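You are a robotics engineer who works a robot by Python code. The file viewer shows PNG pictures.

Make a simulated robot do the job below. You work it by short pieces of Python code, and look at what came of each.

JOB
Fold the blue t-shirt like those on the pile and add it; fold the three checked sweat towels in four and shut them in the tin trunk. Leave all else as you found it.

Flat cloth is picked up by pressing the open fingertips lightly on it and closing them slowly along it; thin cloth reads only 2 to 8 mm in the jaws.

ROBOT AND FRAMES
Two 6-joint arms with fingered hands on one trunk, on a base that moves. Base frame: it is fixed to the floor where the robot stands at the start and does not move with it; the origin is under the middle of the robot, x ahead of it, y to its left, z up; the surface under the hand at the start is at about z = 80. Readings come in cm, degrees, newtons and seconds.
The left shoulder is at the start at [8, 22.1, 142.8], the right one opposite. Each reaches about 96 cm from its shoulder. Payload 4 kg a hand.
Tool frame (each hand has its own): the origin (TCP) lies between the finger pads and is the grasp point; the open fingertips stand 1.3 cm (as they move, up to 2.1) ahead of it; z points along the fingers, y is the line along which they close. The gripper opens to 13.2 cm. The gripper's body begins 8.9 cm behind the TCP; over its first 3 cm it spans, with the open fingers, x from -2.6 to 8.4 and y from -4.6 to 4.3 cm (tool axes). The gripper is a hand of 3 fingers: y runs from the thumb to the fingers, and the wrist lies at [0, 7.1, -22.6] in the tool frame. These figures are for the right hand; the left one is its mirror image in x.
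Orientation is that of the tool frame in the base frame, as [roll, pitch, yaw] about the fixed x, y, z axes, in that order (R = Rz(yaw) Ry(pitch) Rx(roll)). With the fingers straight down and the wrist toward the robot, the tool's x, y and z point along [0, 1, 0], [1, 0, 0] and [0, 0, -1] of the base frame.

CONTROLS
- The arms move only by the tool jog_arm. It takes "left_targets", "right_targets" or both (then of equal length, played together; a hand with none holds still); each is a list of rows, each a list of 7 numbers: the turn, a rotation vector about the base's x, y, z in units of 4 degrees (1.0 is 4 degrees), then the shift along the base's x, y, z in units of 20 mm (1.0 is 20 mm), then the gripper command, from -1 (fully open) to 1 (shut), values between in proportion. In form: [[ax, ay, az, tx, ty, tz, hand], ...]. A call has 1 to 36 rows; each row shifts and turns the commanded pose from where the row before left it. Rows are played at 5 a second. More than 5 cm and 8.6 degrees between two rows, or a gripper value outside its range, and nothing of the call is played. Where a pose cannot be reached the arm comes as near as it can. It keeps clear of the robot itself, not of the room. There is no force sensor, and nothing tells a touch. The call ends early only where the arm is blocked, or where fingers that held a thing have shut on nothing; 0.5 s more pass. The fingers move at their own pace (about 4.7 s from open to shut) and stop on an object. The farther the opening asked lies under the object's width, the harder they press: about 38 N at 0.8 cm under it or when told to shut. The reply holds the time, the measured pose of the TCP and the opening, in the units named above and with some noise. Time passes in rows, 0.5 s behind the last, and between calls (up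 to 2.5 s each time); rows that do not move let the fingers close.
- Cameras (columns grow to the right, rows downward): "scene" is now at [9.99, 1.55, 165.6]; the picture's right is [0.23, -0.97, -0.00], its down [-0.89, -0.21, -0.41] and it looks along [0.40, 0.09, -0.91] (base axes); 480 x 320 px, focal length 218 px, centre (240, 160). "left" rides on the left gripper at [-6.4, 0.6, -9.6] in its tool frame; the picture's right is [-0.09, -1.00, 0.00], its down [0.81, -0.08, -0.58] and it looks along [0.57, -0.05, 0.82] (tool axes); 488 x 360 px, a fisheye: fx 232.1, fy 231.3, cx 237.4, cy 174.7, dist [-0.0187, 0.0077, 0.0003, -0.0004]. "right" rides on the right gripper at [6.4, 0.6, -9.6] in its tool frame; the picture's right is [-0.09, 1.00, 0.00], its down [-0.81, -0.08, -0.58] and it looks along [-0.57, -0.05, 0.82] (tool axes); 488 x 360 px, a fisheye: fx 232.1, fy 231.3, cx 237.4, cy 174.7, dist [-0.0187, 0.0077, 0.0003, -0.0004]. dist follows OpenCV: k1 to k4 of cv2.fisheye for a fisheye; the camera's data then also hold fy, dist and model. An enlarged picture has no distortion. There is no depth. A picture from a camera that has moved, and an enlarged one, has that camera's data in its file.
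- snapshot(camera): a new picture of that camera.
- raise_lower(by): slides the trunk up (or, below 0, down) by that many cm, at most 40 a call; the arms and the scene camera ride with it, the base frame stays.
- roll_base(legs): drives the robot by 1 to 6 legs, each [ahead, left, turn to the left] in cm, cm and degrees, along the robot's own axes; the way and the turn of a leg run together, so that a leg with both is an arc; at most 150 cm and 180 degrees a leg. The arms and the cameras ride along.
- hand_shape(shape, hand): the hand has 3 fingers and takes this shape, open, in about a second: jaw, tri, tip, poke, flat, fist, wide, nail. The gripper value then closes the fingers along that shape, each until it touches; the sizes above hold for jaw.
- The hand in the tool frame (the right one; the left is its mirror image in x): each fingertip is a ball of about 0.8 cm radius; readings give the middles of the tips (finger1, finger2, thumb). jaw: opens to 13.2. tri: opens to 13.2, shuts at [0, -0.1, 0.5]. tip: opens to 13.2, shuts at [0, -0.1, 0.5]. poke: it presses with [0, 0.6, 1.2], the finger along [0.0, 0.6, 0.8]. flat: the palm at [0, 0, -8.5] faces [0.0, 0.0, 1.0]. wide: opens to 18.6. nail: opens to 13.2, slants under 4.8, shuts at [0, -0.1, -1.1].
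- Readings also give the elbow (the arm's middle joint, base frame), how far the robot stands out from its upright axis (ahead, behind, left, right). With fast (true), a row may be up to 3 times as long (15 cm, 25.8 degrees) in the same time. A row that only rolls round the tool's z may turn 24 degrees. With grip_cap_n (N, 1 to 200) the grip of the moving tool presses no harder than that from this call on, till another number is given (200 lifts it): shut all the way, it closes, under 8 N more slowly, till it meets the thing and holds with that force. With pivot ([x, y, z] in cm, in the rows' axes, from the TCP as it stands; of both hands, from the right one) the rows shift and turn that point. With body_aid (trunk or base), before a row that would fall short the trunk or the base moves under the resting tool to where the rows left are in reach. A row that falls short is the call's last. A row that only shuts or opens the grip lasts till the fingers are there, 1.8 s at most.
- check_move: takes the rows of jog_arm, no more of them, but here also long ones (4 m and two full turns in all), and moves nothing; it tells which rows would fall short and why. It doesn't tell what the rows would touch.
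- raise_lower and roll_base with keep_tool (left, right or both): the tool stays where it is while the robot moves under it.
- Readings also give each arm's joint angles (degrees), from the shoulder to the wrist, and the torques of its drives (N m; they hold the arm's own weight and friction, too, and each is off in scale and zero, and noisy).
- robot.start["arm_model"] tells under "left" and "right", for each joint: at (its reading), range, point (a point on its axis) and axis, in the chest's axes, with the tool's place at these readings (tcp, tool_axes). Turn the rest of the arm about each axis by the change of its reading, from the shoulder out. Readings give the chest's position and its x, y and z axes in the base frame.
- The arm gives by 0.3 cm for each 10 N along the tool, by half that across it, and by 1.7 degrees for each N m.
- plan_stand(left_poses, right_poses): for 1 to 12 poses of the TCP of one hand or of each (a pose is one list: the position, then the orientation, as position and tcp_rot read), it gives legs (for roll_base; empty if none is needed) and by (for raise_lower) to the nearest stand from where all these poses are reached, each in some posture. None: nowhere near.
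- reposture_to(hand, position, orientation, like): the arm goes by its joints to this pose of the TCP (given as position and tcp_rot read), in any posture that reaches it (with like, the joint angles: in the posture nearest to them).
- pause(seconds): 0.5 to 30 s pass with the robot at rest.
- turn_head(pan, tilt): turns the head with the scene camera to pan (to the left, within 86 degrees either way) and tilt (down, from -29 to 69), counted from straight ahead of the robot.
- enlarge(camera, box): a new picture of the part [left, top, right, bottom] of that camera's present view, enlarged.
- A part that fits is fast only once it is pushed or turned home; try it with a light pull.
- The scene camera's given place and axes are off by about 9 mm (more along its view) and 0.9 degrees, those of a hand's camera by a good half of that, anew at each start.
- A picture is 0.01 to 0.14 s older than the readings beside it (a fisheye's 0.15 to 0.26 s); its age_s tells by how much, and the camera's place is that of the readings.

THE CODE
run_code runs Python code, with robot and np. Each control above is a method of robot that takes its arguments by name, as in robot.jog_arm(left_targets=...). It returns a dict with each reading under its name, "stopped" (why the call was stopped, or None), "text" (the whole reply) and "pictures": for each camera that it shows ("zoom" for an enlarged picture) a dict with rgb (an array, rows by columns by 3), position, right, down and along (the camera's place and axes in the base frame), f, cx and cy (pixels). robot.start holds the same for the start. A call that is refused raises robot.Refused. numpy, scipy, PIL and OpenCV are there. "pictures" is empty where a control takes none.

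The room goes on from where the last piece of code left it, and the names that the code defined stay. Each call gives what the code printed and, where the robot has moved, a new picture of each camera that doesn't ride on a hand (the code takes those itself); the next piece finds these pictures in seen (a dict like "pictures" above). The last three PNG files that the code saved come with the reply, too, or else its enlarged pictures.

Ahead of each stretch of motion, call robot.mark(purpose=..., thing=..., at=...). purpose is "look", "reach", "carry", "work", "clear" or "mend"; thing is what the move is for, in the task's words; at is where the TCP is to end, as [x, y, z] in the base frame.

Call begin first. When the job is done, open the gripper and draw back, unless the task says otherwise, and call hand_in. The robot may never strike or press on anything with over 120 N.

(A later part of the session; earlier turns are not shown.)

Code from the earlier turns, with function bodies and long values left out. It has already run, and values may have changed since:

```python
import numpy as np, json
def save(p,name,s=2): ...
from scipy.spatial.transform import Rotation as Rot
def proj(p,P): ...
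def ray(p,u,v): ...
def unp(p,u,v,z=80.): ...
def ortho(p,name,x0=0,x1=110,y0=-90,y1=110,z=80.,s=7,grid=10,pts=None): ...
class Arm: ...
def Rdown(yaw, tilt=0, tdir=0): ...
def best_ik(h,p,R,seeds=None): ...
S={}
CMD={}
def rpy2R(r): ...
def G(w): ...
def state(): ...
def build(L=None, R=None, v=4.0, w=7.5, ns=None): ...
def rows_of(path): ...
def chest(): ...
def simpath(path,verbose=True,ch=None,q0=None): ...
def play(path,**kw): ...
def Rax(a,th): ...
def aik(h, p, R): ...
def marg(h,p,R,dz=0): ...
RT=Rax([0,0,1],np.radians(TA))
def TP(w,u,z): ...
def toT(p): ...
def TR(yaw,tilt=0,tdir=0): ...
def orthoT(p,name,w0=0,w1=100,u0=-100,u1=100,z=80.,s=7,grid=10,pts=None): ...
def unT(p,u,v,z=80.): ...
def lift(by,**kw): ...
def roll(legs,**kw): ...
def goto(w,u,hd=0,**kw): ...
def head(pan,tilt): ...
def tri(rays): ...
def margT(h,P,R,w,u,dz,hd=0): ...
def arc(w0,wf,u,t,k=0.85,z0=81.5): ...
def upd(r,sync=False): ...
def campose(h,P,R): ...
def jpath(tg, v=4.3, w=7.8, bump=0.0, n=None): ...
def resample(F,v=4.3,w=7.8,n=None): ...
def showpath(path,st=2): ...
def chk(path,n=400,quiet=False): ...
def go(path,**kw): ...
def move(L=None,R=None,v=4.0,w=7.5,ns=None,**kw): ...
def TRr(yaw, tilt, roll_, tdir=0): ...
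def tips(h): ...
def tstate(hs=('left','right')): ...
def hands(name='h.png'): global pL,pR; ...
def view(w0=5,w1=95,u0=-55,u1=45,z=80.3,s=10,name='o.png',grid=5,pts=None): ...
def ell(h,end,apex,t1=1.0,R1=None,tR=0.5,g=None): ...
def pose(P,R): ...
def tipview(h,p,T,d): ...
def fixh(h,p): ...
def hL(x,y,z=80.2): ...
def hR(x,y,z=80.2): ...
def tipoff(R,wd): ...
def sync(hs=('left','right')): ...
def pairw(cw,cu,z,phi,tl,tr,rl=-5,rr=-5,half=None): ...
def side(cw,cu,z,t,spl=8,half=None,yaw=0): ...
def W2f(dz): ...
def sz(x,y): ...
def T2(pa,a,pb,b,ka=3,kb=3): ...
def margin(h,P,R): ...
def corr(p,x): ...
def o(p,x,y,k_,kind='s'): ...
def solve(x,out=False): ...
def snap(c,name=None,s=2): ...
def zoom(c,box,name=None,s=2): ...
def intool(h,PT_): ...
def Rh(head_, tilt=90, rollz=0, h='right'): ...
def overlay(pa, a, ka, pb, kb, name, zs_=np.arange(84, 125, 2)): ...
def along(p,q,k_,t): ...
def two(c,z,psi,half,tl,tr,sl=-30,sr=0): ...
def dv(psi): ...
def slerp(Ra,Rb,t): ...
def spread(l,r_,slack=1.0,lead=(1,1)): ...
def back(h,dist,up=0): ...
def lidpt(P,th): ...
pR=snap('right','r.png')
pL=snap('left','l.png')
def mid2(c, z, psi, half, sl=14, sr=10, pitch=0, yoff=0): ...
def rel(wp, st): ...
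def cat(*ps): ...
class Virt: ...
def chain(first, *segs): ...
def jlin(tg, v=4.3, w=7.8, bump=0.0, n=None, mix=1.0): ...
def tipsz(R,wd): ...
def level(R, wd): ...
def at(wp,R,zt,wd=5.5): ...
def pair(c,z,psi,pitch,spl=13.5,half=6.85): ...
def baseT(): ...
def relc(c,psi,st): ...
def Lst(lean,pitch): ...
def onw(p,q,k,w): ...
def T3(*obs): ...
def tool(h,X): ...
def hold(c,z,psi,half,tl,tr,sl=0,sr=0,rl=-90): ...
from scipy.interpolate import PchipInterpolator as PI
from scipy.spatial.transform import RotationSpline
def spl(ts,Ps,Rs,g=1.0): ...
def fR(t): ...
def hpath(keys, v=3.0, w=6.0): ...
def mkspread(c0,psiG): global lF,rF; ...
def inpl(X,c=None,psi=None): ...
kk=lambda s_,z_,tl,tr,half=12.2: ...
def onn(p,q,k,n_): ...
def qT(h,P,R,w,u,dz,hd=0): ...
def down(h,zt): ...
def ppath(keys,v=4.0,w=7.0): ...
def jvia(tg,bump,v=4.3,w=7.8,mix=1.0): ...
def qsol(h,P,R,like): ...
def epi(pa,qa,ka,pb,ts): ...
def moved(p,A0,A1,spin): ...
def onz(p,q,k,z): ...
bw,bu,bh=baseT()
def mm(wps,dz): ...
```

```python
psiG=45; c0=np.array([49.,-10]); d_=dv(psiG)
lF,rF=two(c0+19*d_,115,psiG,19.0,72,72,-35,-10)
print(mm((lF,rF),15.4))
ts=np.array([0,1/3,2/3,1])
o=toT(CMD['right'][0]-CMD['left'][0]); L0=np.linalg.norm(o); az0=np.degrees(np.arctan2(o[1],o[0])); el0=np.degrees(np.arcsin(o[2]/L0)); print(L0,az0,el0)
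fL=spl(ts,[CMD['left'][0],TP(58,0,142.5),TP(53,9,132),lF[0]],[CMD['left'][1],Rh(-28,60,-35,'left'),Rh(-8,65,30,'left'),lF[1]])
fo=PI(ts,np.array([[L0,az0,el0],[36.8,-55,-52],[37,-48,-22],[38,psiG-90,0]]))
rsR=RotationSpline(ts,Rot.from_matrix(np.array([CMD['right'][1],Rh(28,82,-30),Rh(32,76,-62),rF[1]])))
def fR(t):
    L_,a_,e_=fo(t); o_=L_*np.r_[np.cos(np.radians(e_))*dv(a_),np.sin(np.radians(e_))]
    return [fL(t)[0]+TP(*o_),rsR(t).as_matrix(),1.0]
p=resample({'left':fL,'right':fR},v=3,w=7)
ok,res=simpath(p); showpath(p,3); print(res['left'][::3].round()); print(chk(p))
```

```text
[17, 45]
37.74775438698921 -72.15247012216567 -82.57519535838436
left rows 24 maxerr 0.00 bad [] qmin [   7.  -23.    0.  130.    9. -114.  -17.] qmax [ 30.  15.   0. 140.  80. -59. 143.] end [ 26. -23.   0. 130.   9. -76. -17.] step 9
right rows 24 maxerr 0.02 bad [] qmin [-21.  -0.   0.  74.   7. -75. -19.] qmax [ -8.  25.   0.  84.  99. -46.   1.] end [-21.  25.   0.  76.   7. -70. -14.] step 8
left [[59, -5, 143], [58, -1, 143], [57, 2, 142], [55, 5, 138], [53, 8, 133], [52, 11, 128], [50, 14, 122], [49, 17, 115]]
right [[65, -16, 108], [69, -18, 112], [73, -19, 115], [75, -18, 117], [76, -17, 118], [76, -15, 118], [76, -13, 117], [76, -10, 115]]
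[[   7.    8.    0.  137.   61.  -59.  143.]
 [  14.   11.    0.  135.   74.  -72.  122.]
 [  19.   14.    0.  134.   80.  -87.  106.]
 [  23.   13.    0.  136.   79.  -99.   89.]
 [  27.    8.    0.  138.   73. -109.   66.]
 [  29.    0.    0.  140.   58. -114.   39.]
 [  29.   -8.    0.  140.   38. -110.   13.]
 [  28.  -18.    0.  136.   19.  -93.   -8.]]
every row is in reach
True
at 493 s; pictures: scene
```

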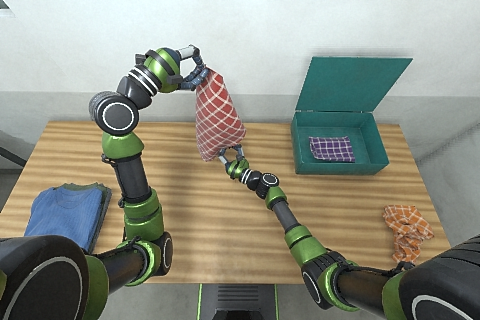

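```python
fL=spl(ts,[CMD['left'][0],TP(58,0,142.5),TP(53,9,132),lF[0]],[CMD['left'][1],Rh(-26,65,-35,'left'),Rh(-6,72,30,'left'),lF[1]])
p=resample({'left':fL,'right':fR},v=3,w=7)
ok,res=simpath(p)
robot.mark(purpose='work',thing='red checked towel: spread it by its long side',at=rF[0].round(1).tolist())
if ok: go(p)
robot.pause(seconds=0.8); tstate(); hands(); ps=snap('scene'); zs=zoom('scene',[130,70,300,200],'zs.png',2)
```

```text
left rows 25 maxerr 0.00 bad [] qmin [   7.  -23.    0.  130.    9. -106.  -17.] qmax [ 31.  10.   0. 140.  81. -58. 143.] end [ 26. -23.   0. 130.   9. -76. -17.] step 8
right rows 25 maxerr 0.02 bad [] qmin [-21.  -0.   0.  74.   7. -75. -19.] qmax [ -8.  25.   0.  84.  99. -46.   1.] end [-21.  25.   0.  76.   7. -70. -14.] step 8
left T [ 48.85  16.66 114.93] cmd-meas [0.15 0.21 0.07] w 0.49 tipz [114.55 114.52 114.1 ] tq [-0.3, 1.99, -0.71, 8.35, 0.42, 0.51, 0.01]
right T [ 75.88 -10.2  114.95] cmd-meas [-0.01  0.2   0.05] w 0.76 tipz [114.38 114.62 113.93] tq [-0.12, 25.65, -0.09, 9.78, 0.23, 0.34, -0.2]
at 501 s; pictures: scene, h.png, zs.png
```

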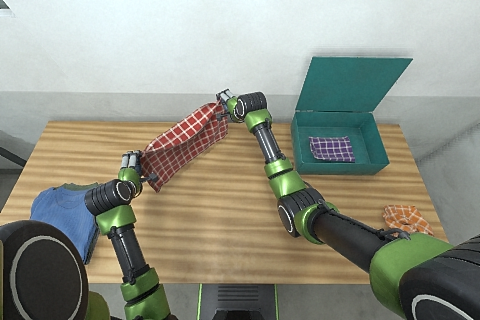

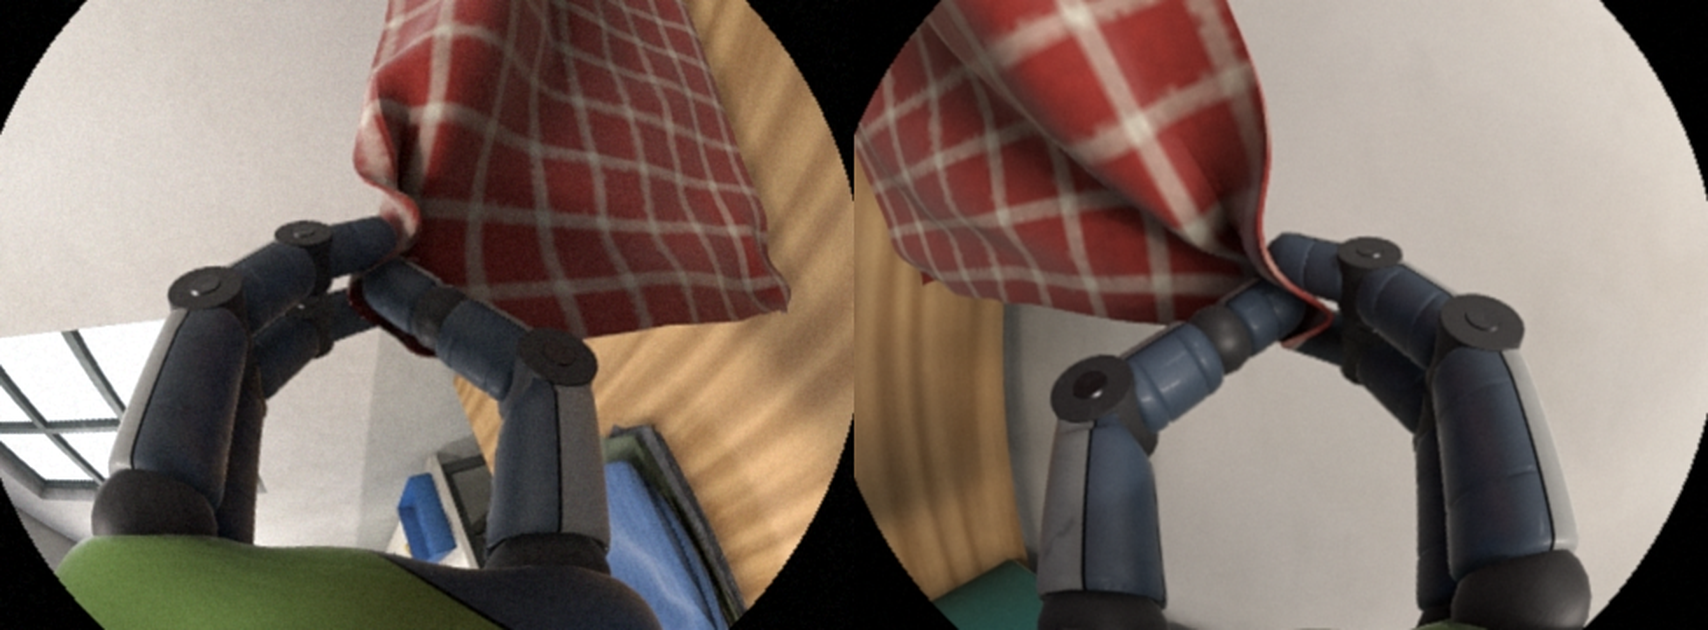

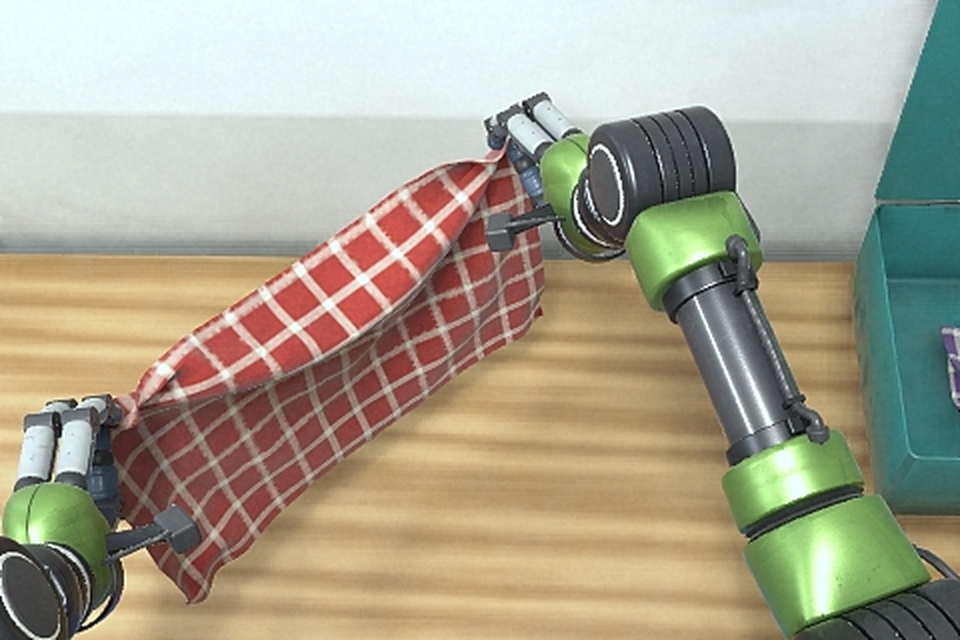

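```python
lF,rF=two(c0+19*d_,113.5,psiG,19.8,64,60,-35,-10)
p=build([lF],[rF],v=1.0,w=4); ok,res=simpath(p)
if ok: go(p)
robot.pause(seconds=0.6); tstate(); hands(); zs=zoom('scene',[130,70,300,200],'zs.png',2)
```

```text
left rows 3 maxerr 0.00 bad [] qmin [ 26. -22.   0. 130.   7. -87. -17.] qmax [ 27. -20.   0. 130.   8. -80. -16.] end [ 27. -20.   0. 130.   7. -87. -16.] step 3
right rows 3 maxerr 0.00 bad [] qmin [-21.  27.   0.  70.   5. -81. -14.] qmax [-21.  31.   0.  75.   6. -74. -13.] end [-21.  31.   0.  70.   5. -81. -13.] step 4
left T [ 48.26  17.24 113.42] cmd-meas [0.18 0.2  0.08] w 0.49 tipz [112.96 112.95 112.62] tq [-0.32, 3.54, -0.95, 7.99, 0.28, 0.41, 0.03]
right T [ 76.43 -10.74 113.49] cmd-meas [0.01 0.18 0.01] w 0.72 tipz [112.86 113.08 112.73] tq [-0.45, 28.62, -0.14, 10.25, 0.09, 0.26, -0.09]
at 502 s; pictures: scene, h.png, zs.png
```

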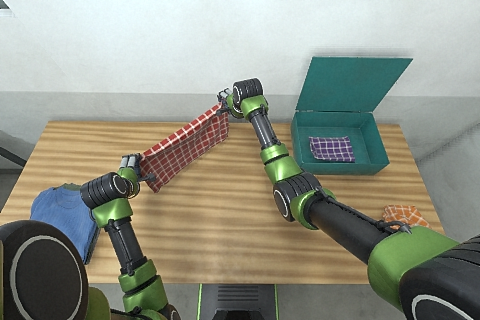

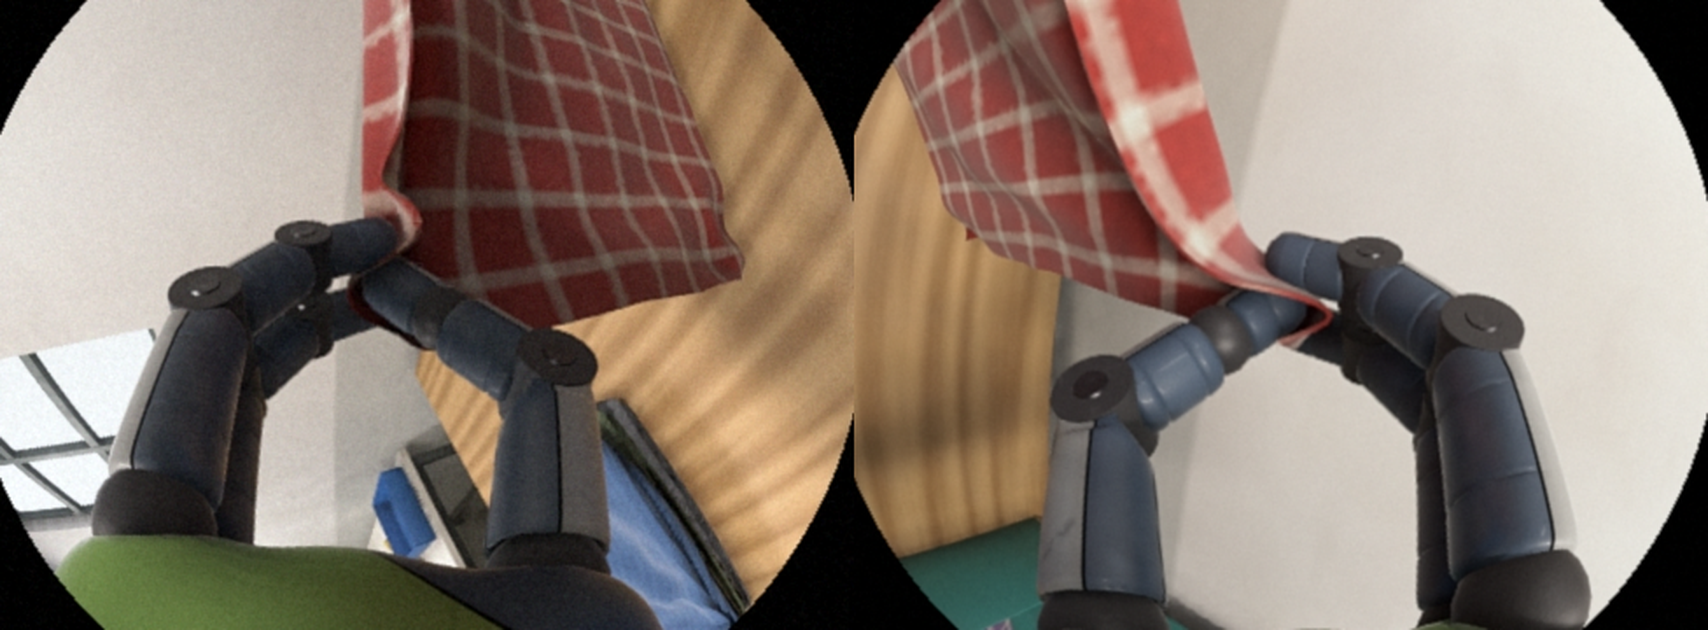

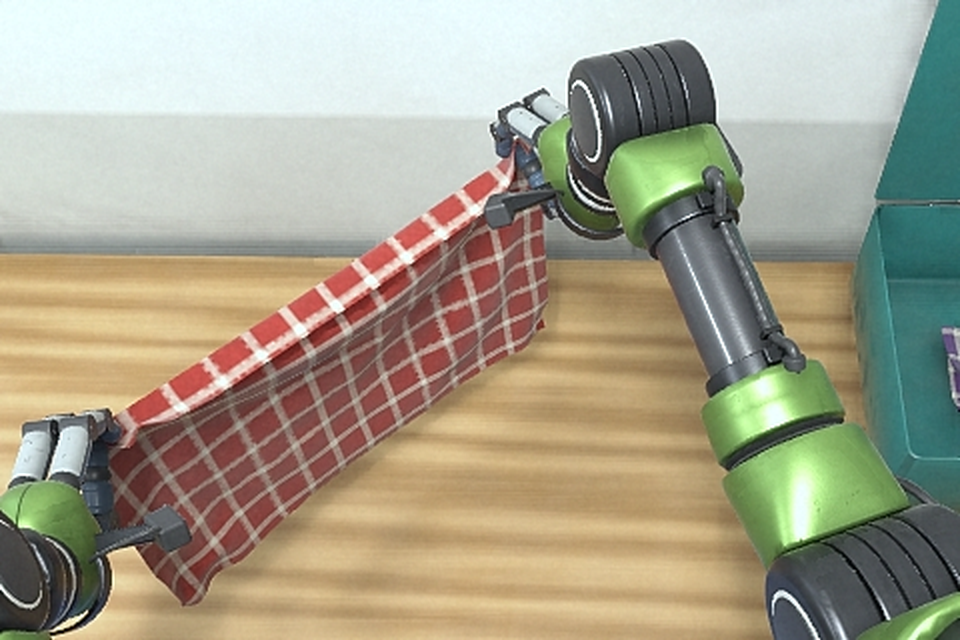

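```python
def tpath(keys,v=3.0,w=6.0):
    # keys: (s,z,half,tl,tr,sl,sr)
    W=[two(c0+k[0]*d_,k[1],psiG,*k[2:]) for k in keys]
    return build([x[0] for x in W],[x[1] for x in W],v=v,w=w)
keys=[(17,108.7,19.7,62,58,-35,-10),(2.5,97,19.7,56,54,-33,-6),(-11.5,86,19.65,52,50,-30,-3),(-14,84.3,19.6,50,50,-30,-3)]
p=tpath(keys,v=[2.5,2.6,2.4,1.4]); ok,res=simpath(p)
robot.mark(purpose='work',thing='red checked towel: lay it flat on the table',at=p['right'][-1][0].round(1).tolist())
if ok: go(p)
tstate(); hands(); zs=view(15,85,-45,25,80.5,13)
```

```text
left rows 22 maxerr 0.00 bad [] qmin [-78. -39.   0.  91. -14. -85. -16.] qmax [ 26. -21.   0. 128.   6. -60.  97.] end [-78. -30.   0.  91. -11. -62.  97.] step 11
right rows 22 maxerr 0.02 bad [] qmin [-21.  -2.   0.  67.   4. -80. -48.] qmax [  3.  30.   0.  76.   8. -61. -13.] end [  3.  -2.   0.  69.   8. -61. -48.] step 3
left hand would fall short: row 4, 5, 6, 7, 8, 9, 10, 11, 12, 13, 14, 15, 16, 17, 18, 19, 20, 21, 22 (row 4: the arm would meet the robot's body; short by 1.5 cm and 0.0 degrees; another posture of the arm reaches the last pose; with body_aid the robot looks for a place from which the rows are in reach)
left rows 22 maxerr 0.00 bad [] qmin [-78. -39.   0.  91. -14. -85. -16.] qmax [ 26. -21.   0. 128.   6. -60.  97.] end [-78. -30.   0.  91. -11. -62.  97.] step 11
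right rows 22 maxerr 0.02 bad [] qmin [-21.  -2.   0.  67.   4. -80. -48.] qmax [  3.  30.   0.  76.   8. -61. -13.] end [  3.  -2.   0.  69.   8. -61. -48.] step 3
Traceback (most recent call last):
  File "code219", line 8, in <module>
    if ok: go(p)
           ~~^^^
  File "code15", line 12, in go
    simpath(path); raise RuntimeError('not in reach; nothing moved')
                   ^^^^^^^^^^^^^^^^^^^^^^^^^^^^^^^^^^^^^^^^^^^^^^^^^
RuntimeError: not in reach; nothing moved
at 502 s; pictures: scene
```

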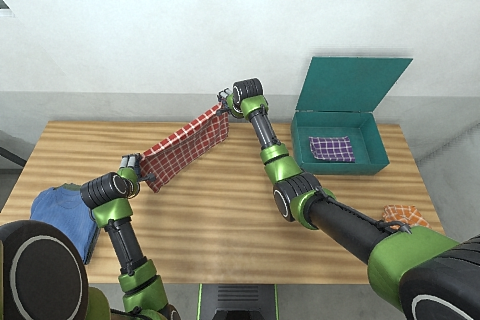

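```python
for psiG,c0 in [(38,np.array([57.,-6])),(35,np.array([56.,-6]))]:
    d_=dv(psiG)
    keys=[(18,112,19.75,63,59,-35,-10),(16.7,108.5,19.7,62,58,-35,-8),(2.5,97,19.7,56,54,-37,-4),(-11.5,86,19.65,52,50,-38,0),(-14,84.3,19.6,50,50,-38,0)]
    p=tpath(keys,v=[2.8,2.2,2.6,2.4,1.4]); ok,res=simpath(p); print(chk(p), mm(mid2(c0,80.8,psiG-180,10.5,5,8),3)); showpath(p,4)
```

```text
left rows 25 maxerr 0.00 bad [] qmin [-13. -32.   0.  92.  -3. -89. -23.] qmax [ 27.  -2.   0. 126.   9. -51.  14.] end [-13. -32.   0.  92.  -3. -51.  14.] step 5
right rows 25 maxerr 0.01 bad [] qmin [-21.   6.   0.  39.   2. -79. -37.] qmax [ -4.  45.   0.  64.   7. -58.  -7.] end [ -4.   6.   0.  60.   7. -58. -37.] step 8
every row is in reach
True [38, 30]
left [[51, 18, 113], [59, 20, 110], [54, 17, 104], [48, 12, 98], [43, 8, 93], [37, 3, 87], [34, 1, 84]]
right [[78, -11, 113], [83, -11, 110], [78, -15, 104], [72, -19, 98], [67, -23, 93], [61, -27, 87], [58, -30, 84]]
left rows 26 maxerr 0.00 bad [] qmin [ -4. -33.   0.  93.  -0. -89. -27.] qmax [ 27.  -1.   0. 126.  10. -50.   0.] end [ -4. -33.   0.  93.  -0. -50.   0.] step 4
right rows 26 maxerr 0.01 bad [] qmin [-21.   2.   0.  48.   1. -80. -32.] qmax [ -5.  41.   0.  68.   6. -59.  -4.] end [ -5.   2.   0.  65.   6. -59. -32.] step 4
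every row is in reach
True [40, 27]
left [[53, 19, 113], [59, 20, 110], [54, 17, 104], [48, 13, 98], [42, 9, 93], [37, 5, 87], [33, 2, 84]]
right [[79, -11, 113], [82, -12, 110], [77, -16, 104], [71, -20, 98], [65, -24, 93], [59, -28, 87], [56, -30, 84]]
at 502 s; pictures: scene
```

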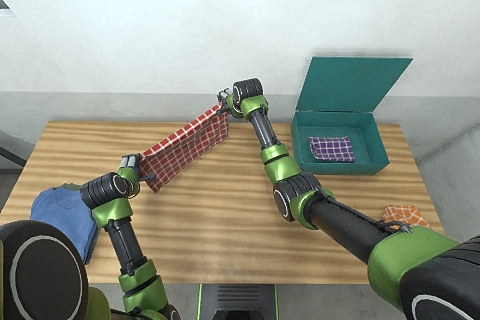

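```python
psiG=38; c0=np.array([56.5,-6]); d_=dv(psiG)
p=tpath(keys,v=[2.0,1.6,2.6,2.4,1.4]); ok,res=simpath(p)
robot.mark(purpose='work',thing='red checked towel: lay it flat on the table',at=p['right'][-1][0].round(1).tolist())
if ok: go(p)
tstate(); hands(); zs=view(20,90,-45,25,80.5,13)
```

```text
left rows 28 maxerr 0.02 bad [] qmin [-14. -32.   0.  92.  -3. -89. -23.] qmax [ 27.  -2.   0. 127.   9. -50.  15.] end [-14. -32.   0.  92.  -3. -50.  15.] step 6
right rows 28 maxerr 0.02 bad [] qmin [-21.   5.   0.  42.   2. -80. -36.] qmax [ -4.  44.   0.  66.   6. -58.  -7.] end [ -4.   5.   0.  61.   6. -58. -36.] step 5
left T [33.24  0.65 84.19] cmd-meas [0.16 0.18 0.11] w 0.49 tipz [83.56 83.57 83.45] tq [0.39, -5.09, -0.34, 6.84, 0.15, 0.21, -0.17]
right T [ 57.53 -30.38  84.16] cmd-meas [0.01 0.31 0.14] w 0.72 tipz [83.55 83.67 83.43] tq [-0.75, 14.81, -0.03, 8.35, 0.16, -0.09, -0.14]
at 509 s; pictures: scene, h.png, o.png
```

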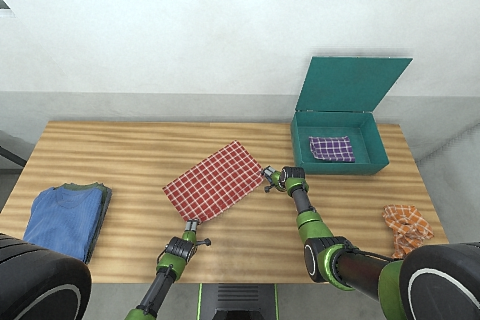

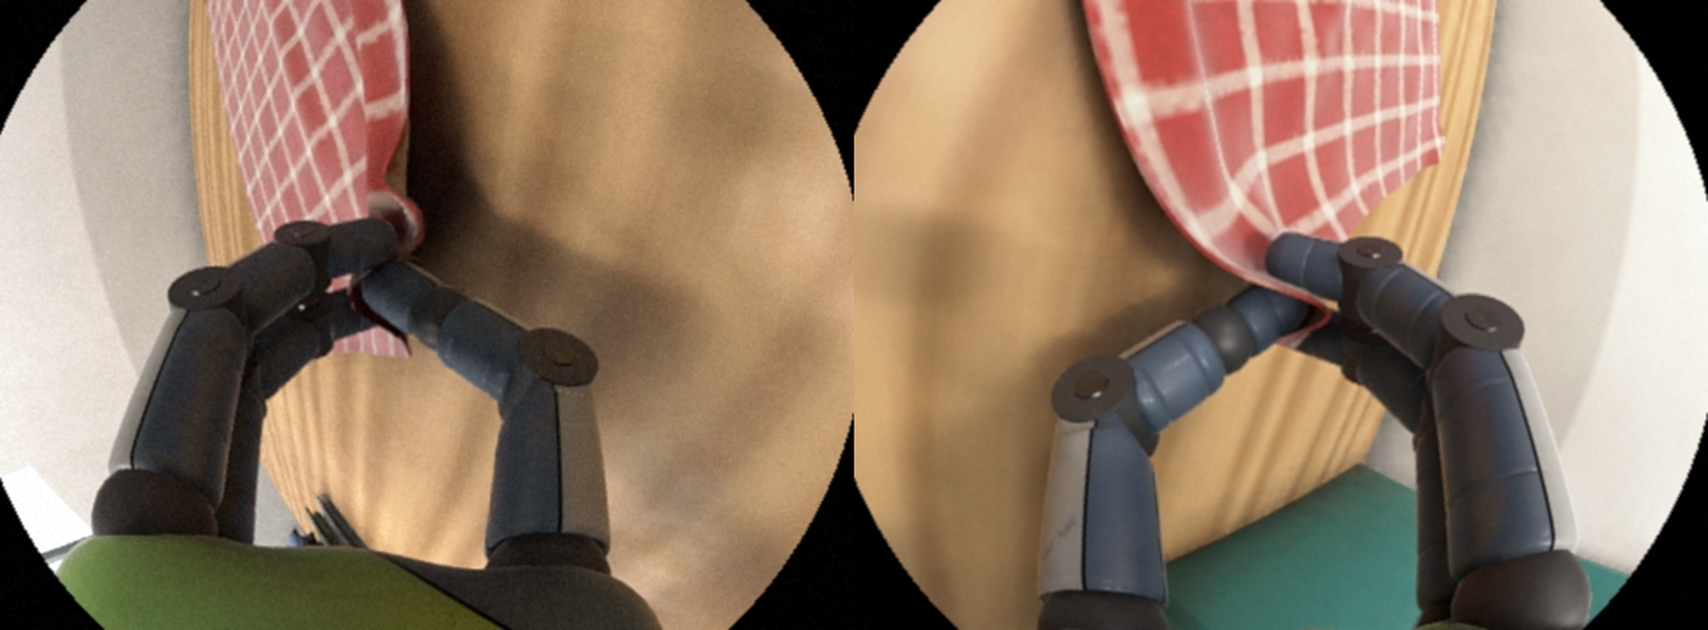

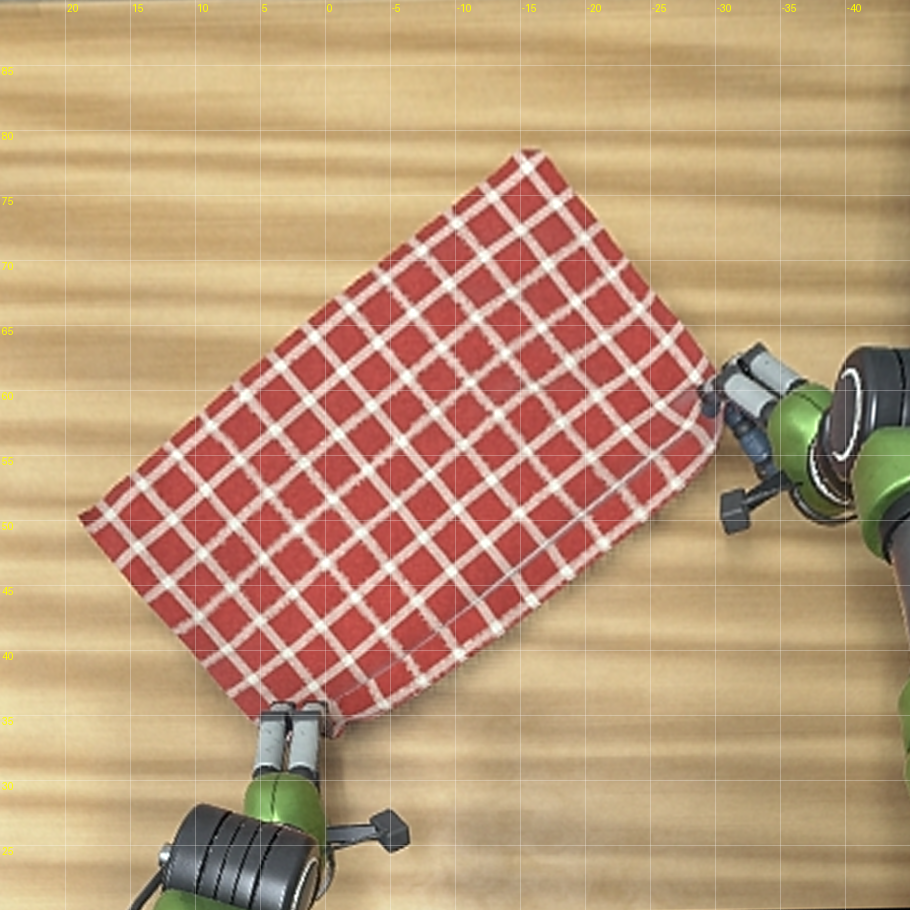

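```python
l1,r1=two(c0-14.3*d_,83.5,psiG,19.5,50,50,-38,0)
robot.mark(purpose='clear',thing='red checked towel',at=(r1[0]-TP(*(6*d_),-5)).round(1).tolist())
move(L=[l1,(None,None,G(2.8))],R=[r1,(None,None,G(2.8))],ns=[1,6])
move(L=[(back('left',3.5,0.3),None,None),(back('left',6,5),None,None)],R=[(back('right',3.5,0.3),None,None),(back('right',6,5),None,None)],v=[1.5,3])
tstate(); zs=view(20,90,-45,25,80.3,13)
```

```text
left T [27.07  0.29 88.42] cmd-meas [0.15 0.27 0.08] w 2.7 tipz [88.97 88.99 85.63] tq [-0.69, -8.06, 0.04, 6.13, -0.18, 0.33, 0.12]
right T [ 52.49 -34.02  88.38] cmd-meas [0.02 0.16 0.12] w 2.58 tipz [88.87 88.87 85.43] tq [-0.04, 10.18, 0.44, 8.54, 0.33, -0.1, -0.27]
at 513 s; pictures: scene, o.png
```

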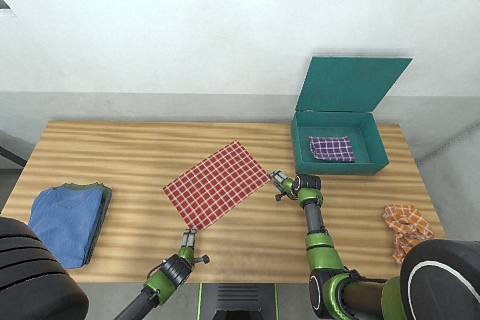

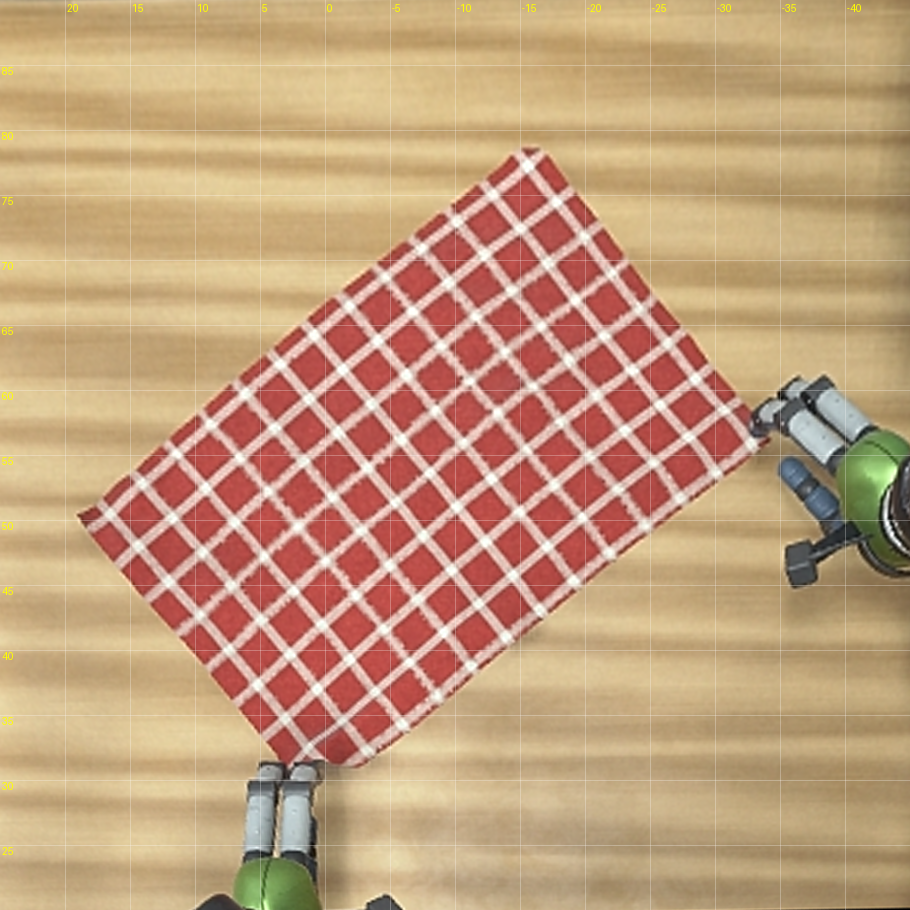

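```python
cM=np.array([53.5,-7.65]); psiM=-140.4
l,r=mid2(cM,99,psiM,10.3,5,8)
lq=(l[0],level(l[1],4),G(4.6)); rq=(r[0],level(r[1],4),G(4.6))
print(mm(mid2(cM,80.8,psiM,10.3,5,8),3), mm((lq,rq),15.4))
for mix in (1.0,0.5):
    p=jlin({'left':lq,'right':rq},bump=4,mix=mix); ok,res=simpath(p); showpath(p,3); print(chk(p))
for psi in (-57,-65):
  for cc in [(62,-10),(58,-12)]:
    c=np.array(cc,float); d=dv(psi+90)
    for yo in (-15,-30):
        print(psi,cc,yo,'far',mm(mid2(c+13*d,104,psi,10.3,5,8,25,yo),3),'near',mm(mid2(c-10*d,82.5,psi,10.3,5,8,25,yo),3),'pick2',mm(mid2(c,80.8,psi-90,7,5,22),3))
```

```text
[50, 29] [41, 22]
left rows 18 maxerr 0.01 bad [] qmin [-29. -41.   0.  76.  -4. -84.  38.] qmax [  1.  17.   0. 113.  33. -56. 125.] end [  1.  17.   0.  76.  33. -74. 125.] step 6
right rows 18 maxerr 0.00 bad [] qmin [-45.  -6.   0.  84. -38. -93. -85.] qmax [  0.   5.   0. 100.   5. -71. -44.] end [-45.   5.   0.  92. -38. -93. -85.] step 3
left [[32, 0, 92], [38, 0, 95], [43, 0, 97], [49, 0, 99], [55, -1, 99], [61, -1, 99]]
right [[51, -31, 92], [50, -28, 95], [49, -25, 97], [48, -21, 99], [47, -18, 99], [46, -14, 99]]
every row is in reach
True
left rows 18 maxerr 0.01 bad [] qmin [-30. -41.   0.  76.  -4. -78.  39.] qmax [  1.  17.   0. 108.  34. -56. 125.] end [  1.  17.   0.  76.  34. -74. 125.] step 5
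right rows 18 maxerr 0.00 bad [] qmin [-45.  -6.   0.  84. -38. -93. -85.] qmax [  0.   5.   0.  97.   5. -71. -44.] end [-45.   5.   0.  92. -38. -93. -85.] step 3
left [[32, 0, 90], [37, -1, 92], [43, -1, 94], [49, -2, 96], [55, -2, 97], [61, -1, 99]]
right [[52, -30, 92], [51, -27, 94], [50, -24, 97], [48, -21, 98], [47, -18, 99], [46, -14, 99]]
every row is in reach
True
-57 (62, -10) -15 far [14, -8] near [51, 23] pick2 [25, 43]
-57 (62, -10) -30 far [-7, 17] near [49, 2] pick2 [25, 43]
-57 (58, -12) -15 far [16, -7] near [48, 26] pick2 [41, 40]
-57 (58, -12) -30 far [-4, 16] near [46, -2] pick2 [41, 40]
-65 (62, -10) -15 far [4, 5] near [48, -8] pick2 [15, 36]
-65 (62, -10) -30 far [2, 28] near [39, 34] pick2 [15, 36]
-65 (58, -12) -15 far [7, 4] near [45, -4] pick2 [36, 33]
-65 (58, -12) -30 far [-1, 26] near [43, 32] pick2 [36, 33]
at 513 s; pictures: scene
```

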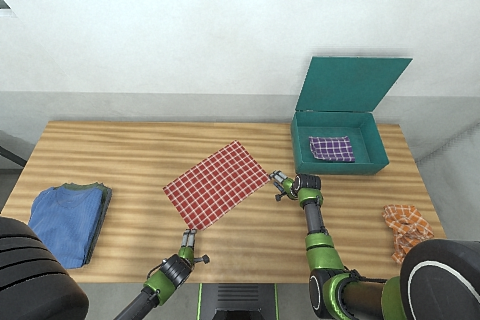

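```python
def mid3(c,z,psi,half,sl,sr,pitch,yl,yr):
    return mid2(c,z,psi,half,sl,sr,pitch,yl)[0],mid2(c,z,psi,half,sl,sr,pitch,yr)[1]
def qq(wps,dz): 
    return [None if (q:=qT(h,x[0],x[1],bw,bu,dz,bh)) is None else tuple(int(v) for v in q[[0,3,4,5,6]]) for h,x in zip(('left','right'),wps)]
print('pick',qq(mid2(cM,80.8,psiM,10.3,5,8),3))
for psi in (-57,):
  c=np.array([60.,-12]); d=dv(psi+90)
  for pitch in (0,15,30):
    for yo in (0,-15,-30):
        print(pitch,yo,'far',qq(mid2(c+13*d,104,psi,10.3,5,8,pitch,yo),3),'near',qq(mid2(c-10*d,82.5,psi,10.3,5,8,pitch,yo),3))
```

```text
pick [(2, 65, 38, -65, 117), (-47, 81, -41, -86, -77)]
0 0 far [(-2, 100, -18, -84, -148), (-18, 50, 17, -62, 166)] near [(-26, 100, -34, -68, -113), (-11, 80, 24, -55, 153)]
0 -15 far [(0, 101, -8, -80, -162), (-20, 51, 5, -62, -176)] near [(-24, 101, -28, -58, -128), (-13, 82, 11, -52, 175)]
0 -30 far [(2, 102, 3, -78, -177), (-21, 50, -7, -64, -158)] near [(-21, 103, -17, -50, -148), (-16, 82, -3, -53, -163)]
15 0 far [(-7, 107, -29, -72, -143), (-17, 67, 23, -54, 162)] near [(-36, 98, -54, -66, -97), (-8, 85, 41, -42, 137)]
15 -15 far [(-4, 108, -18, -67, -160), (-19, 69, 10, -53, -177)] near [(-34, 100, -51, -55, -110), (-10, 87, 25, -37, 163)]
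15 -30 far [(-2, 109, -6, -65, -178), (-20, 68, -4, -55, -157)] near [(-31, 102, -43, -44, -128), (-13, 87, 5, -36, -167)]
30 0 far [(-11, 109, -44, -58, -133), (-16, 76, 35, -41, 152)] near [(-45, 92, -73, -70, -81), (-4, 84, 71, -34, 107)]
30 -15 far [(-9, 111, -33, -52, -152), (-17, 77, 17, -38, 178)] near [(-43, 94, -74, -59, -92), (-7, 86, 59, -24, 131)]
30 -30 far [(-6, 112, -18, -48, -175), (-19, 78, -1, -41, -156)] near [(-41, 96, -72, -47, -105), (-10, 87, 27, -18, 174)]
at 513 s; pictures: none, as the robot has not moved
```

```python
for psi in (-175,-185,-195):
  for cc in [(54,-8),(54,-18),(60,-13),(48,-13)]:
    c=np.array(cc,float); d=dv(psi+90)
    out=[]
    for sg in (1,-1):
        out.append((sg,mm(mid2(c+sg*13*d,104,psi,10.3,0,25,sg*12,10),3),mm(mid2(c-sg*10*d,82.5,psi,10.3,0,25,sg*20,10),3)))
    print(psi,cc,out,'pick2',mm(mid2(c,80.8,psi+90,7,12,12,0,-5),3),qq(mid2(c,80.8,psi+90,7,12,12,0,-5),3))
```

```text
-175 (54, -8) [(1, [30, -3], [31, -99]), (-1, [6, -7], [23, 33])] pick2 [-6, 32] [(0, 90, 13, -46, 178), (-29, 77, -14, -47, -140)]
-175 (54, -18) [(1, [38, 6], [38, 4]), (-1, [10, -7], [-99, 42])] pick2 [12, 14] [(-15, 88, -1, -44, -160), (-16, 85, -3, -46, -158)]
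-175 (60, -13) [(1, [38, 6], [-99, -99]), (-1, [13, -2], [-99, 40])] pick2 [-1, 20] [(-7, 79, 7, -43, -173), (-20, 70, -6, -43, -152)]
-175 (48, -13) [(1, [31, -6], [31, 0]), (-1, [4, -13], [38, 34])] pick2 [3, 29] [(-9, 98, 5, -44, -169), (-27, 91, -12, -48, -143)]
-185 (54, -8) [(1, [24, -14], [5, -99]), (-1, [4, -10], [29, 23])] pick2 [10, 48] [(2, 86, 23, -49, 162), (-32, 79, -23, -51, -124)]
-185 (54, -18) [(1, [33, -6], [19, 5]), (-1, [9, -12], [-99, 33])] pick2 [-6, 31] [(-13, 85, 11, -45, -178), (-19, 87, -13, -48, -141)]
-185 (60, -13) [(1, [32, -5], [-99, -99]), (-1, [13, -5], [-99, 31])] pick2 [2, 37] [(-5, 74, 18, -45, 170), (-22, 73, -17, -47, -135)]
-185 (48, -13) [(1, [26, -18], [26, -99]), (-1, [2, -16], [42, 23])] pick2 [-1, 45] [(-6, 96, 16, -47, 173), (-30, 93, -22, -52, -127)]
-195 (54, -8) [(1, [18, -25], [-99, -99]), (-1, [3, -11], [36, 15])] pick2 [22, 58] [(3, 82, 30, -54, 150), (-35, 80, -31, -57, -110)]
-195 (54, -18) [(1, [27, -18], [-99, -99]), (-1, [8, -15], [-99, 22])] pick2 [6, 48] [(-11, 81, 21, -48, 166), (-22, 89, -23, -53, -124)]
-195 (60, -13) [(1, [26, -16], [-99, -99]), (-1, [12, -8], [-99, 22])] pick2 [17, 52] [(-4, 69, 27, -48, 155), (-25, 75, -26, -52, -120)]
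-195 (48, -13) [(1, [21, -28], [23, -99]), (-1, [0, -19], [43, 13])] pick2 [13, 53] [(-5, 92, 25, -51, 159), (-34, 94, -30, -58, -112)]
at 513 s; pictures: none, as the robot has not moved
```

```python
def midn(c,z,psi,half,sl=0,sr=15,pitch=0,yl=0,yr=0):
    # as mid2, thumbs on the other side
    d=dv(psi); c=np.array(c,float); Q=Rax(RT@np.r_[d,0],np.radians(pitch))
    return (TP(*(c-d*half),z),Q@TR(psi+90+yl,sl,psi),None),(TP(*(c+d*half),z),Q@TR(psi+90+yr,-sr,psi),None)
for dz in (3,8,12,15.4):
    for sl,sr in ((0,15),(-8,20),(5,10)):
        w_=midn(cM,80.8,psiM,10.3,sl,sr); print(dz,sl,sr,mm(w_,dz),qq(w_,dz))
for dz in (3,8):
  for cc in [(60,-10),(57,-12)]:
    c=np.array(cc,float); psi=-55; d=dv(psi+90)
    print(dz,cc,'up',mm(midn(cM,105,-100,10.3,5,10,35),dz),'far',mm(midn(c+13*d,105,psi,10.3,8,8,50),dz),'near',mm(midn(c-10*d,82.8,psi,10.3,8,8,45),dz),qq(midn(c-10*d,82.8,psi,10.3,8,8,45),dz),'pick2',mm(mid2(c,80.8,psi-90,7,5,22),dz))
```

```text
3 0 15 [13, 31] [(-10, 33, -25, -102, -39), (-26, 84, 43, -84, 68)]
3 -8 20 [12, 34] [(-13, 43, -30, -103, -35), (-26, 86, 44, -81, 64)]
3 5 10 [4, 27] [(-9, 18, -23, -97, -40), (-27, 81, 41, -88, 72)]
8 0 15 [-99, 37] [None, (-26, 73, 44, -78, 62)]
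8 -8 20 [-99, 40] [None, (-26, 75, 46, -75, 57)]
8 5 10 [-99, 34] [None, (-27, 70, 42, -81, 66)]
12 0 15 [-99, 43] [None, (-26, 62, 45, -72, 56)]
12 -8 20 [-99, 46] [None, (-26, 64, 47, -69, 51)]
12 5 10 [-99, 40] [None, (-27, 59, 43, -75, 60)]
15.4 0 15 [-99, 36] [None, (-26, 50, 47, -67, 50)]
15.4 -8 20 [-99, 39] [None, (-26, 53, 50, -64, 45)]
15.4 5 10 [-99, 32] [None, (-27, 46, 45, -69, 54)]
3 (60, -10) up [-19, -11] far [5, 18] near [35, 29] [(-30, 102, -1, -80, 59), (-11, 83, 7, -86, -29)] pick2 [36, 43]
3 (57, -12) up [-19, -11] far [3, 13] near [35, 28] [(-36, 104, -2, -80, 65), (-9, 89, 7, -87, -31)] pick2 [46, 41]
8 (60, -10) up [-10, -3] far [13, 25] near [43, 38] [(-30, 92, -1, -72, 59), (-11, 72, 8, -77, -31)] pick2 [13, 48]
8 (57, -12) up [-10, -3] far [12, 20] near [43, 37] [(-36, 94, -2, -72, 66), (-9, 78, 8, -78, -32)] pick2 [30, 48]
at 513 s; pictures: none, as the robot has not moved
```

```python
for dz in (0,1.5,3): print(dz,mm(midn(cM,80.8,psiM,10.3,-4,14),dz),mm(midn(cM,86,psiM,10.3,-4,14),dz),qq(midn(cM,86,psiM,10.3,-4,14),dz))
c=np.array([59.,-11]); psi=-55; d=dv(psi+90)
for nm,w_ in dict(a=midn(cM,94.8,psiM,10.3,-4,14),b=midn((56,-7.5),102,-132,10.3,0,12,25),c=midn((63,-6),106,-100,10.3,5,10,45),far=midn(c+13*d,105,psi,10.3,8,8,50),near=midn(c-10*d,82.8,psi,10.3,8,8,45)).items():
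    print(nm,mm(w_,15.4),qq(w_,15.4))
l,r=midn(cM,100,psiM,10.3,-4,14)
lq=(l[0],level(l[1],4),G(4.6)); rq=(r[0],level(r[1],4),G(4.6))
p=jlin({'left':lq,'right':rq},bump=3); ok,res=simpath(p); showpath(p,3); print(chk(p))
```

```text
0 [6, 26] [-3, 20] [(-12, 62, -31, -118, -46), (-26, 98, 42, -95, 78)]
1.5 [9, 28] [-1, 22] [(-12, 59, -30, -116, -44), (-26, 95, 42, -93, 76)]
3 [12, 30] [2, 23] [(-12, 55, -29, -113, -43), (-26, 93, 42, -92, 75)]
a [9, 28] [(-12, 45, -28, -106, -39), (-26, 86, 42, -87, 71)]
b [6, 19] [(-2, 79, -11, -109, -44), (-36, 97, 17, -96, 74)]
c [14, 20] [(6, 94, 5, -101, -19), (-30, 91, 3, -95, 34)]
far [24, 34] [(-4, 96, -1, -91, 33), (-18, 48, 9, -79, -23)]
near [56, 39] [(-32, 75, -2, -59, 62), (-10, 53, 8, -62, -34)]
left rows 13 maxerr 0.53 bad [11] qmin [ -24.  -41.    0.   60.  -29. -115.  -44.] qmax [-11.  29.   0. 112.  -7. -59.  22.] end [ -11.   29.    0.   60.  -29. -115.  -44.] step 14
right rows 13 maxerr 0.00 bad [] qmin [-28. -12.   0.  86.   9. -93. -33.] qmax [ -0.   2.   0. 103.  38. -70.  77.] end [-28.   2.   0.  97.  38. -93.  77.] step 10
left [[30, 0, 90], [37, 0, 94], [45, 0, 97], [53, -1, 99], [61, -1, 100]]
right [[52, -32, 90], [50, -28, 94], [49, -24, 97], [47, -19, 99], [46, -14, 100]]
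left hand would fall short: row 12, 13 (row 12: joint 5 at its end (1 is at the shoulder); short by 1.8 cm and 4.0 degrees; no clear posture reaches the last pose from here; it does with the base 0.0 cm ahead and -10.0 to the left; it does with the tool turned by [12.0, -9.0, 0.0] degrees about the base axes; with body_aid the robot looks for a place from which the rows are in reach)
False
at 513 s; pictures: scene
```

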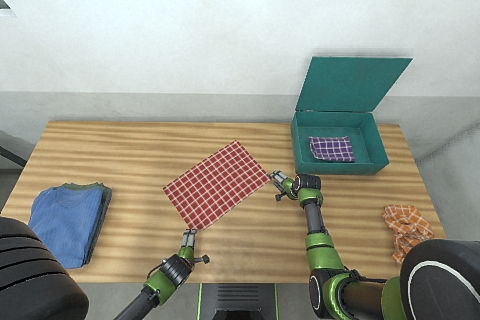

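```python
print(mm(midn(cM,80.8,psiM,10.3,-10,20),4),qq(midn(cM,80.8,psiM,10.3,-10,20),4))
l,r=midn(cM,96.5,psiM,10.3,-10,20)
lq=(l[0],level(l[1],4),G(4.6)); rq=(r[0],level(r[1],4),G(4.6))
p=jlin({'left':lq,'right':rq},bump=2); ok,res=simpath(p)
robot.mark(purpose='reach',thing='red checked towel, its middle line',at=TP(*(cM+10.3*dv(psiM)),80.8).round(1).tolist())
if ok and chk(p):
    play(p); lift(-11.4); tstate(); hands(); zs=view(20,90,-45,25,80.3,13,pts=[(*(cM+k*10.3*dv(psiM)),80.3) for k in(-1,1)] and None)
```

```text
[14, 35] [(-13, 41, -30, -101, -32), (-26, 84, 44, -80, 62)]
left rows 13 maxerr 0.01 bad [] qmin [ -24.  -40.    0.   58.  -30. -108.  -37.] qmax [-13.  26.   0. 108.  -7. -59.  22.] end [ -13.   26.    0.   58.  -30. -108.  -37.] step 13
right rows 13 maxerr 0.00 bad [] qmin [-28. -12.   0.  85.   9. -83. -33.] qmax [ -0.  -2.   0.  98.  39. -69.  69.] end [-28.  -2.   0.  94.  39. -83.  69.] step 9
every row is in reach
left T [61.31 -1.39 85.03] cmd-meas [0. 0. 0.] w 4.41 tipz [83.65 83.99 83.6 ] tq [-0.11, 22.78, -0.16, 5.96, -0.26, -0.15, -0.04]
right T [ 45.57 -14.5   85.02] cmd-meas [0. 0. 0.] w 4.41 tipz [84.25 83.52 83.46] tq [-0.44, 13.25, -0.94, 8.92, 0.64, 0.02, -0.3]
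at 519 s; pictures: scene, h.png, o.png
```

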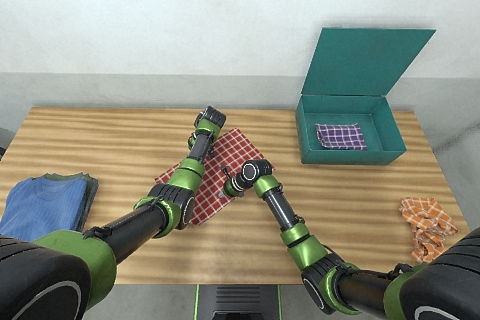

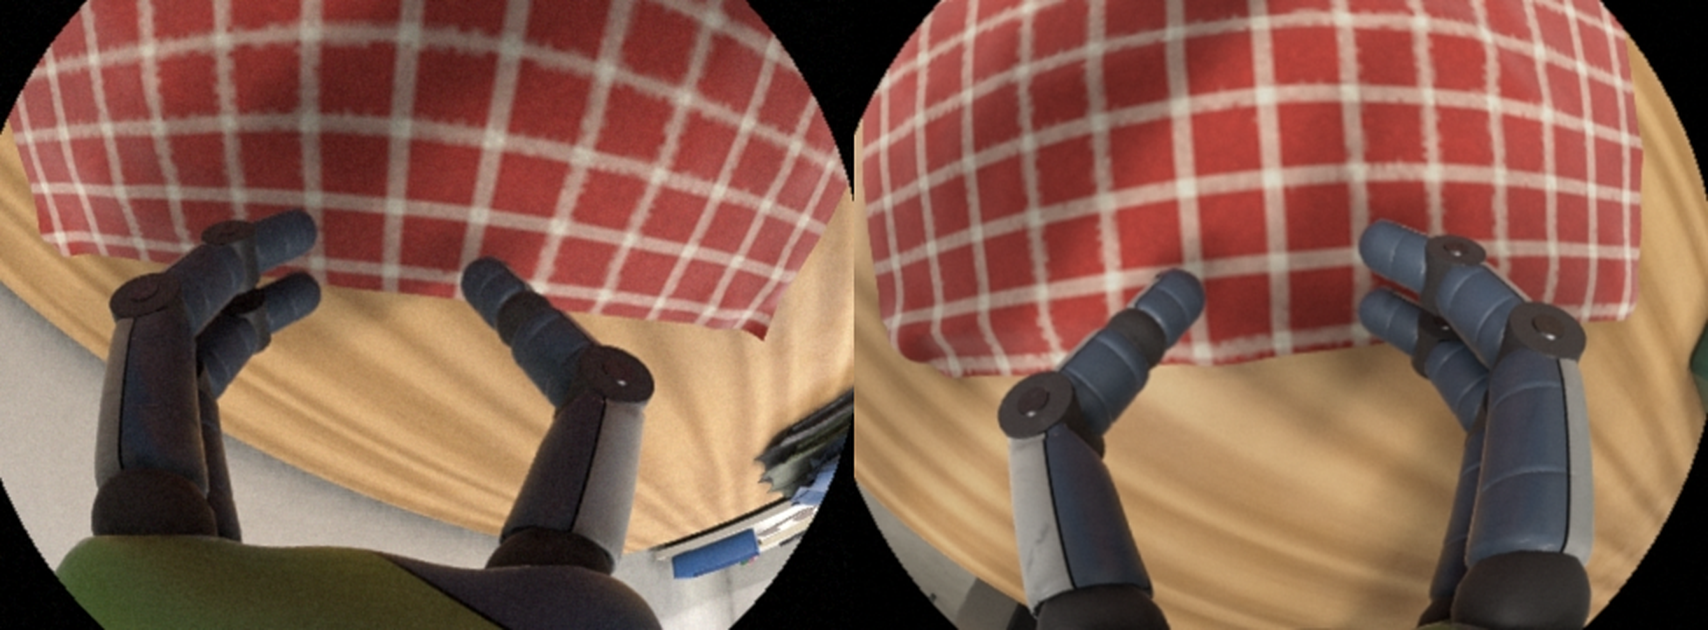

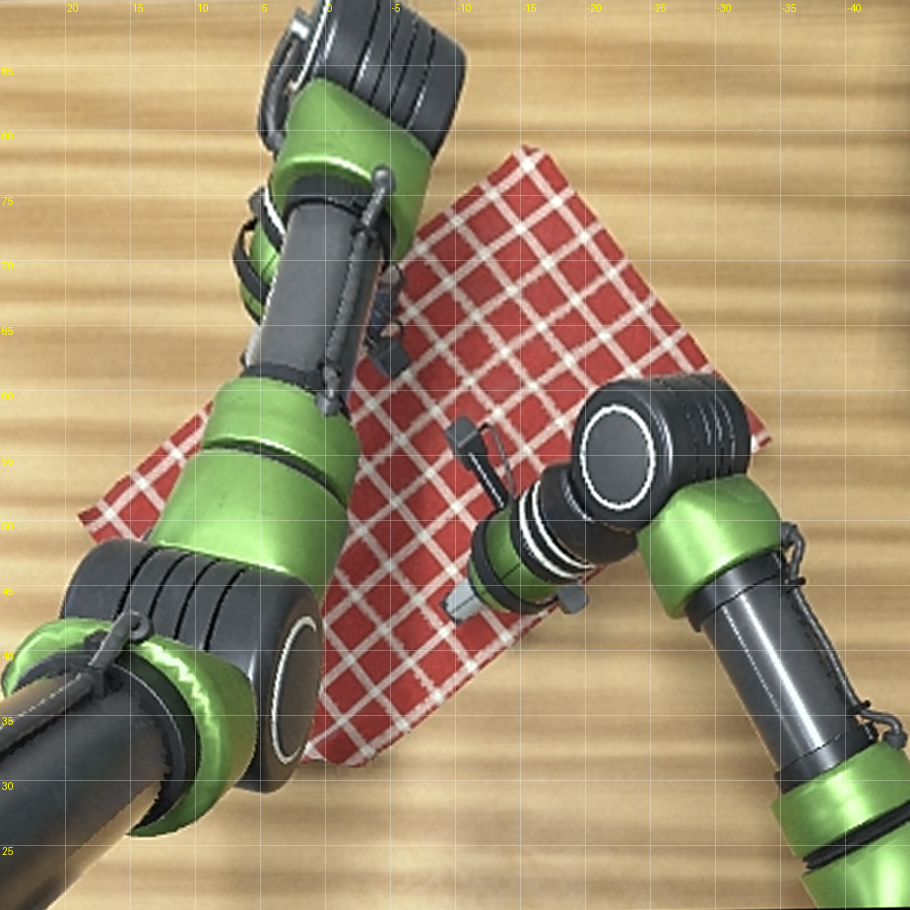

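```python
def sn(X): v=np.array(X[:2])-cM; return np.round([v@dv(psiM),v@dv(psiM+90)],1)
for q in [(398,200),(402,128),(393,268),(393,290),(37,190),(20,140),(815,235),(836,190)]: print('L',q,sn(onz(pL,q,1.75,80.25)))
for q in [(1272,180),(1276,262),(1282,352),(1265,95),(866,215),(874,285),(1640,180),(1639,250)]: print('R',q,sn(onz(pR,(q[0]-854,q[1]),1.75,80.25)))
for h in ('left','right'): print(h,[sn(t).tolist() for t in tips(h)],sn(toT(S[h+'_position'])))
```

```text
L (398, 200) [-9.9  0.2]
L (402, 128) [-6.7  0.3]
L (393, 268) [-13.5   0.3]
L (393, 290) [-14.9   0.2]
L (37, 190) [-9.6 22.4]
L (20, 140) [-6.1 22.3]
L (815, 235) [ -6.8 -22.5]
L (836, 190) [ -3.8 -22.1]
R (1272, 180) [6.8 0.4]
R (1276, 262) [10.2  0.3]
R (1282, 352) [14.1  0.2]
R (1265, 95) [3.2 0.4]
R (866, 215) [  4.2 -22.8]
R (874, 285) [  8.4 -23.1]
R (1640, 180) [ 6.4 23.1]
R (1639, 250) [10.8 23.1]
left [[-8.9, 3.3], [-11.2, 3.2], [-10.1, -3.0]] [-10.    0.2]
right [[9.2, 3.2], [11.3, 3.4], [10.3, -3.0]] [10.5  0.2]
at 519 s; pictures: none, as the robot has not moved
```

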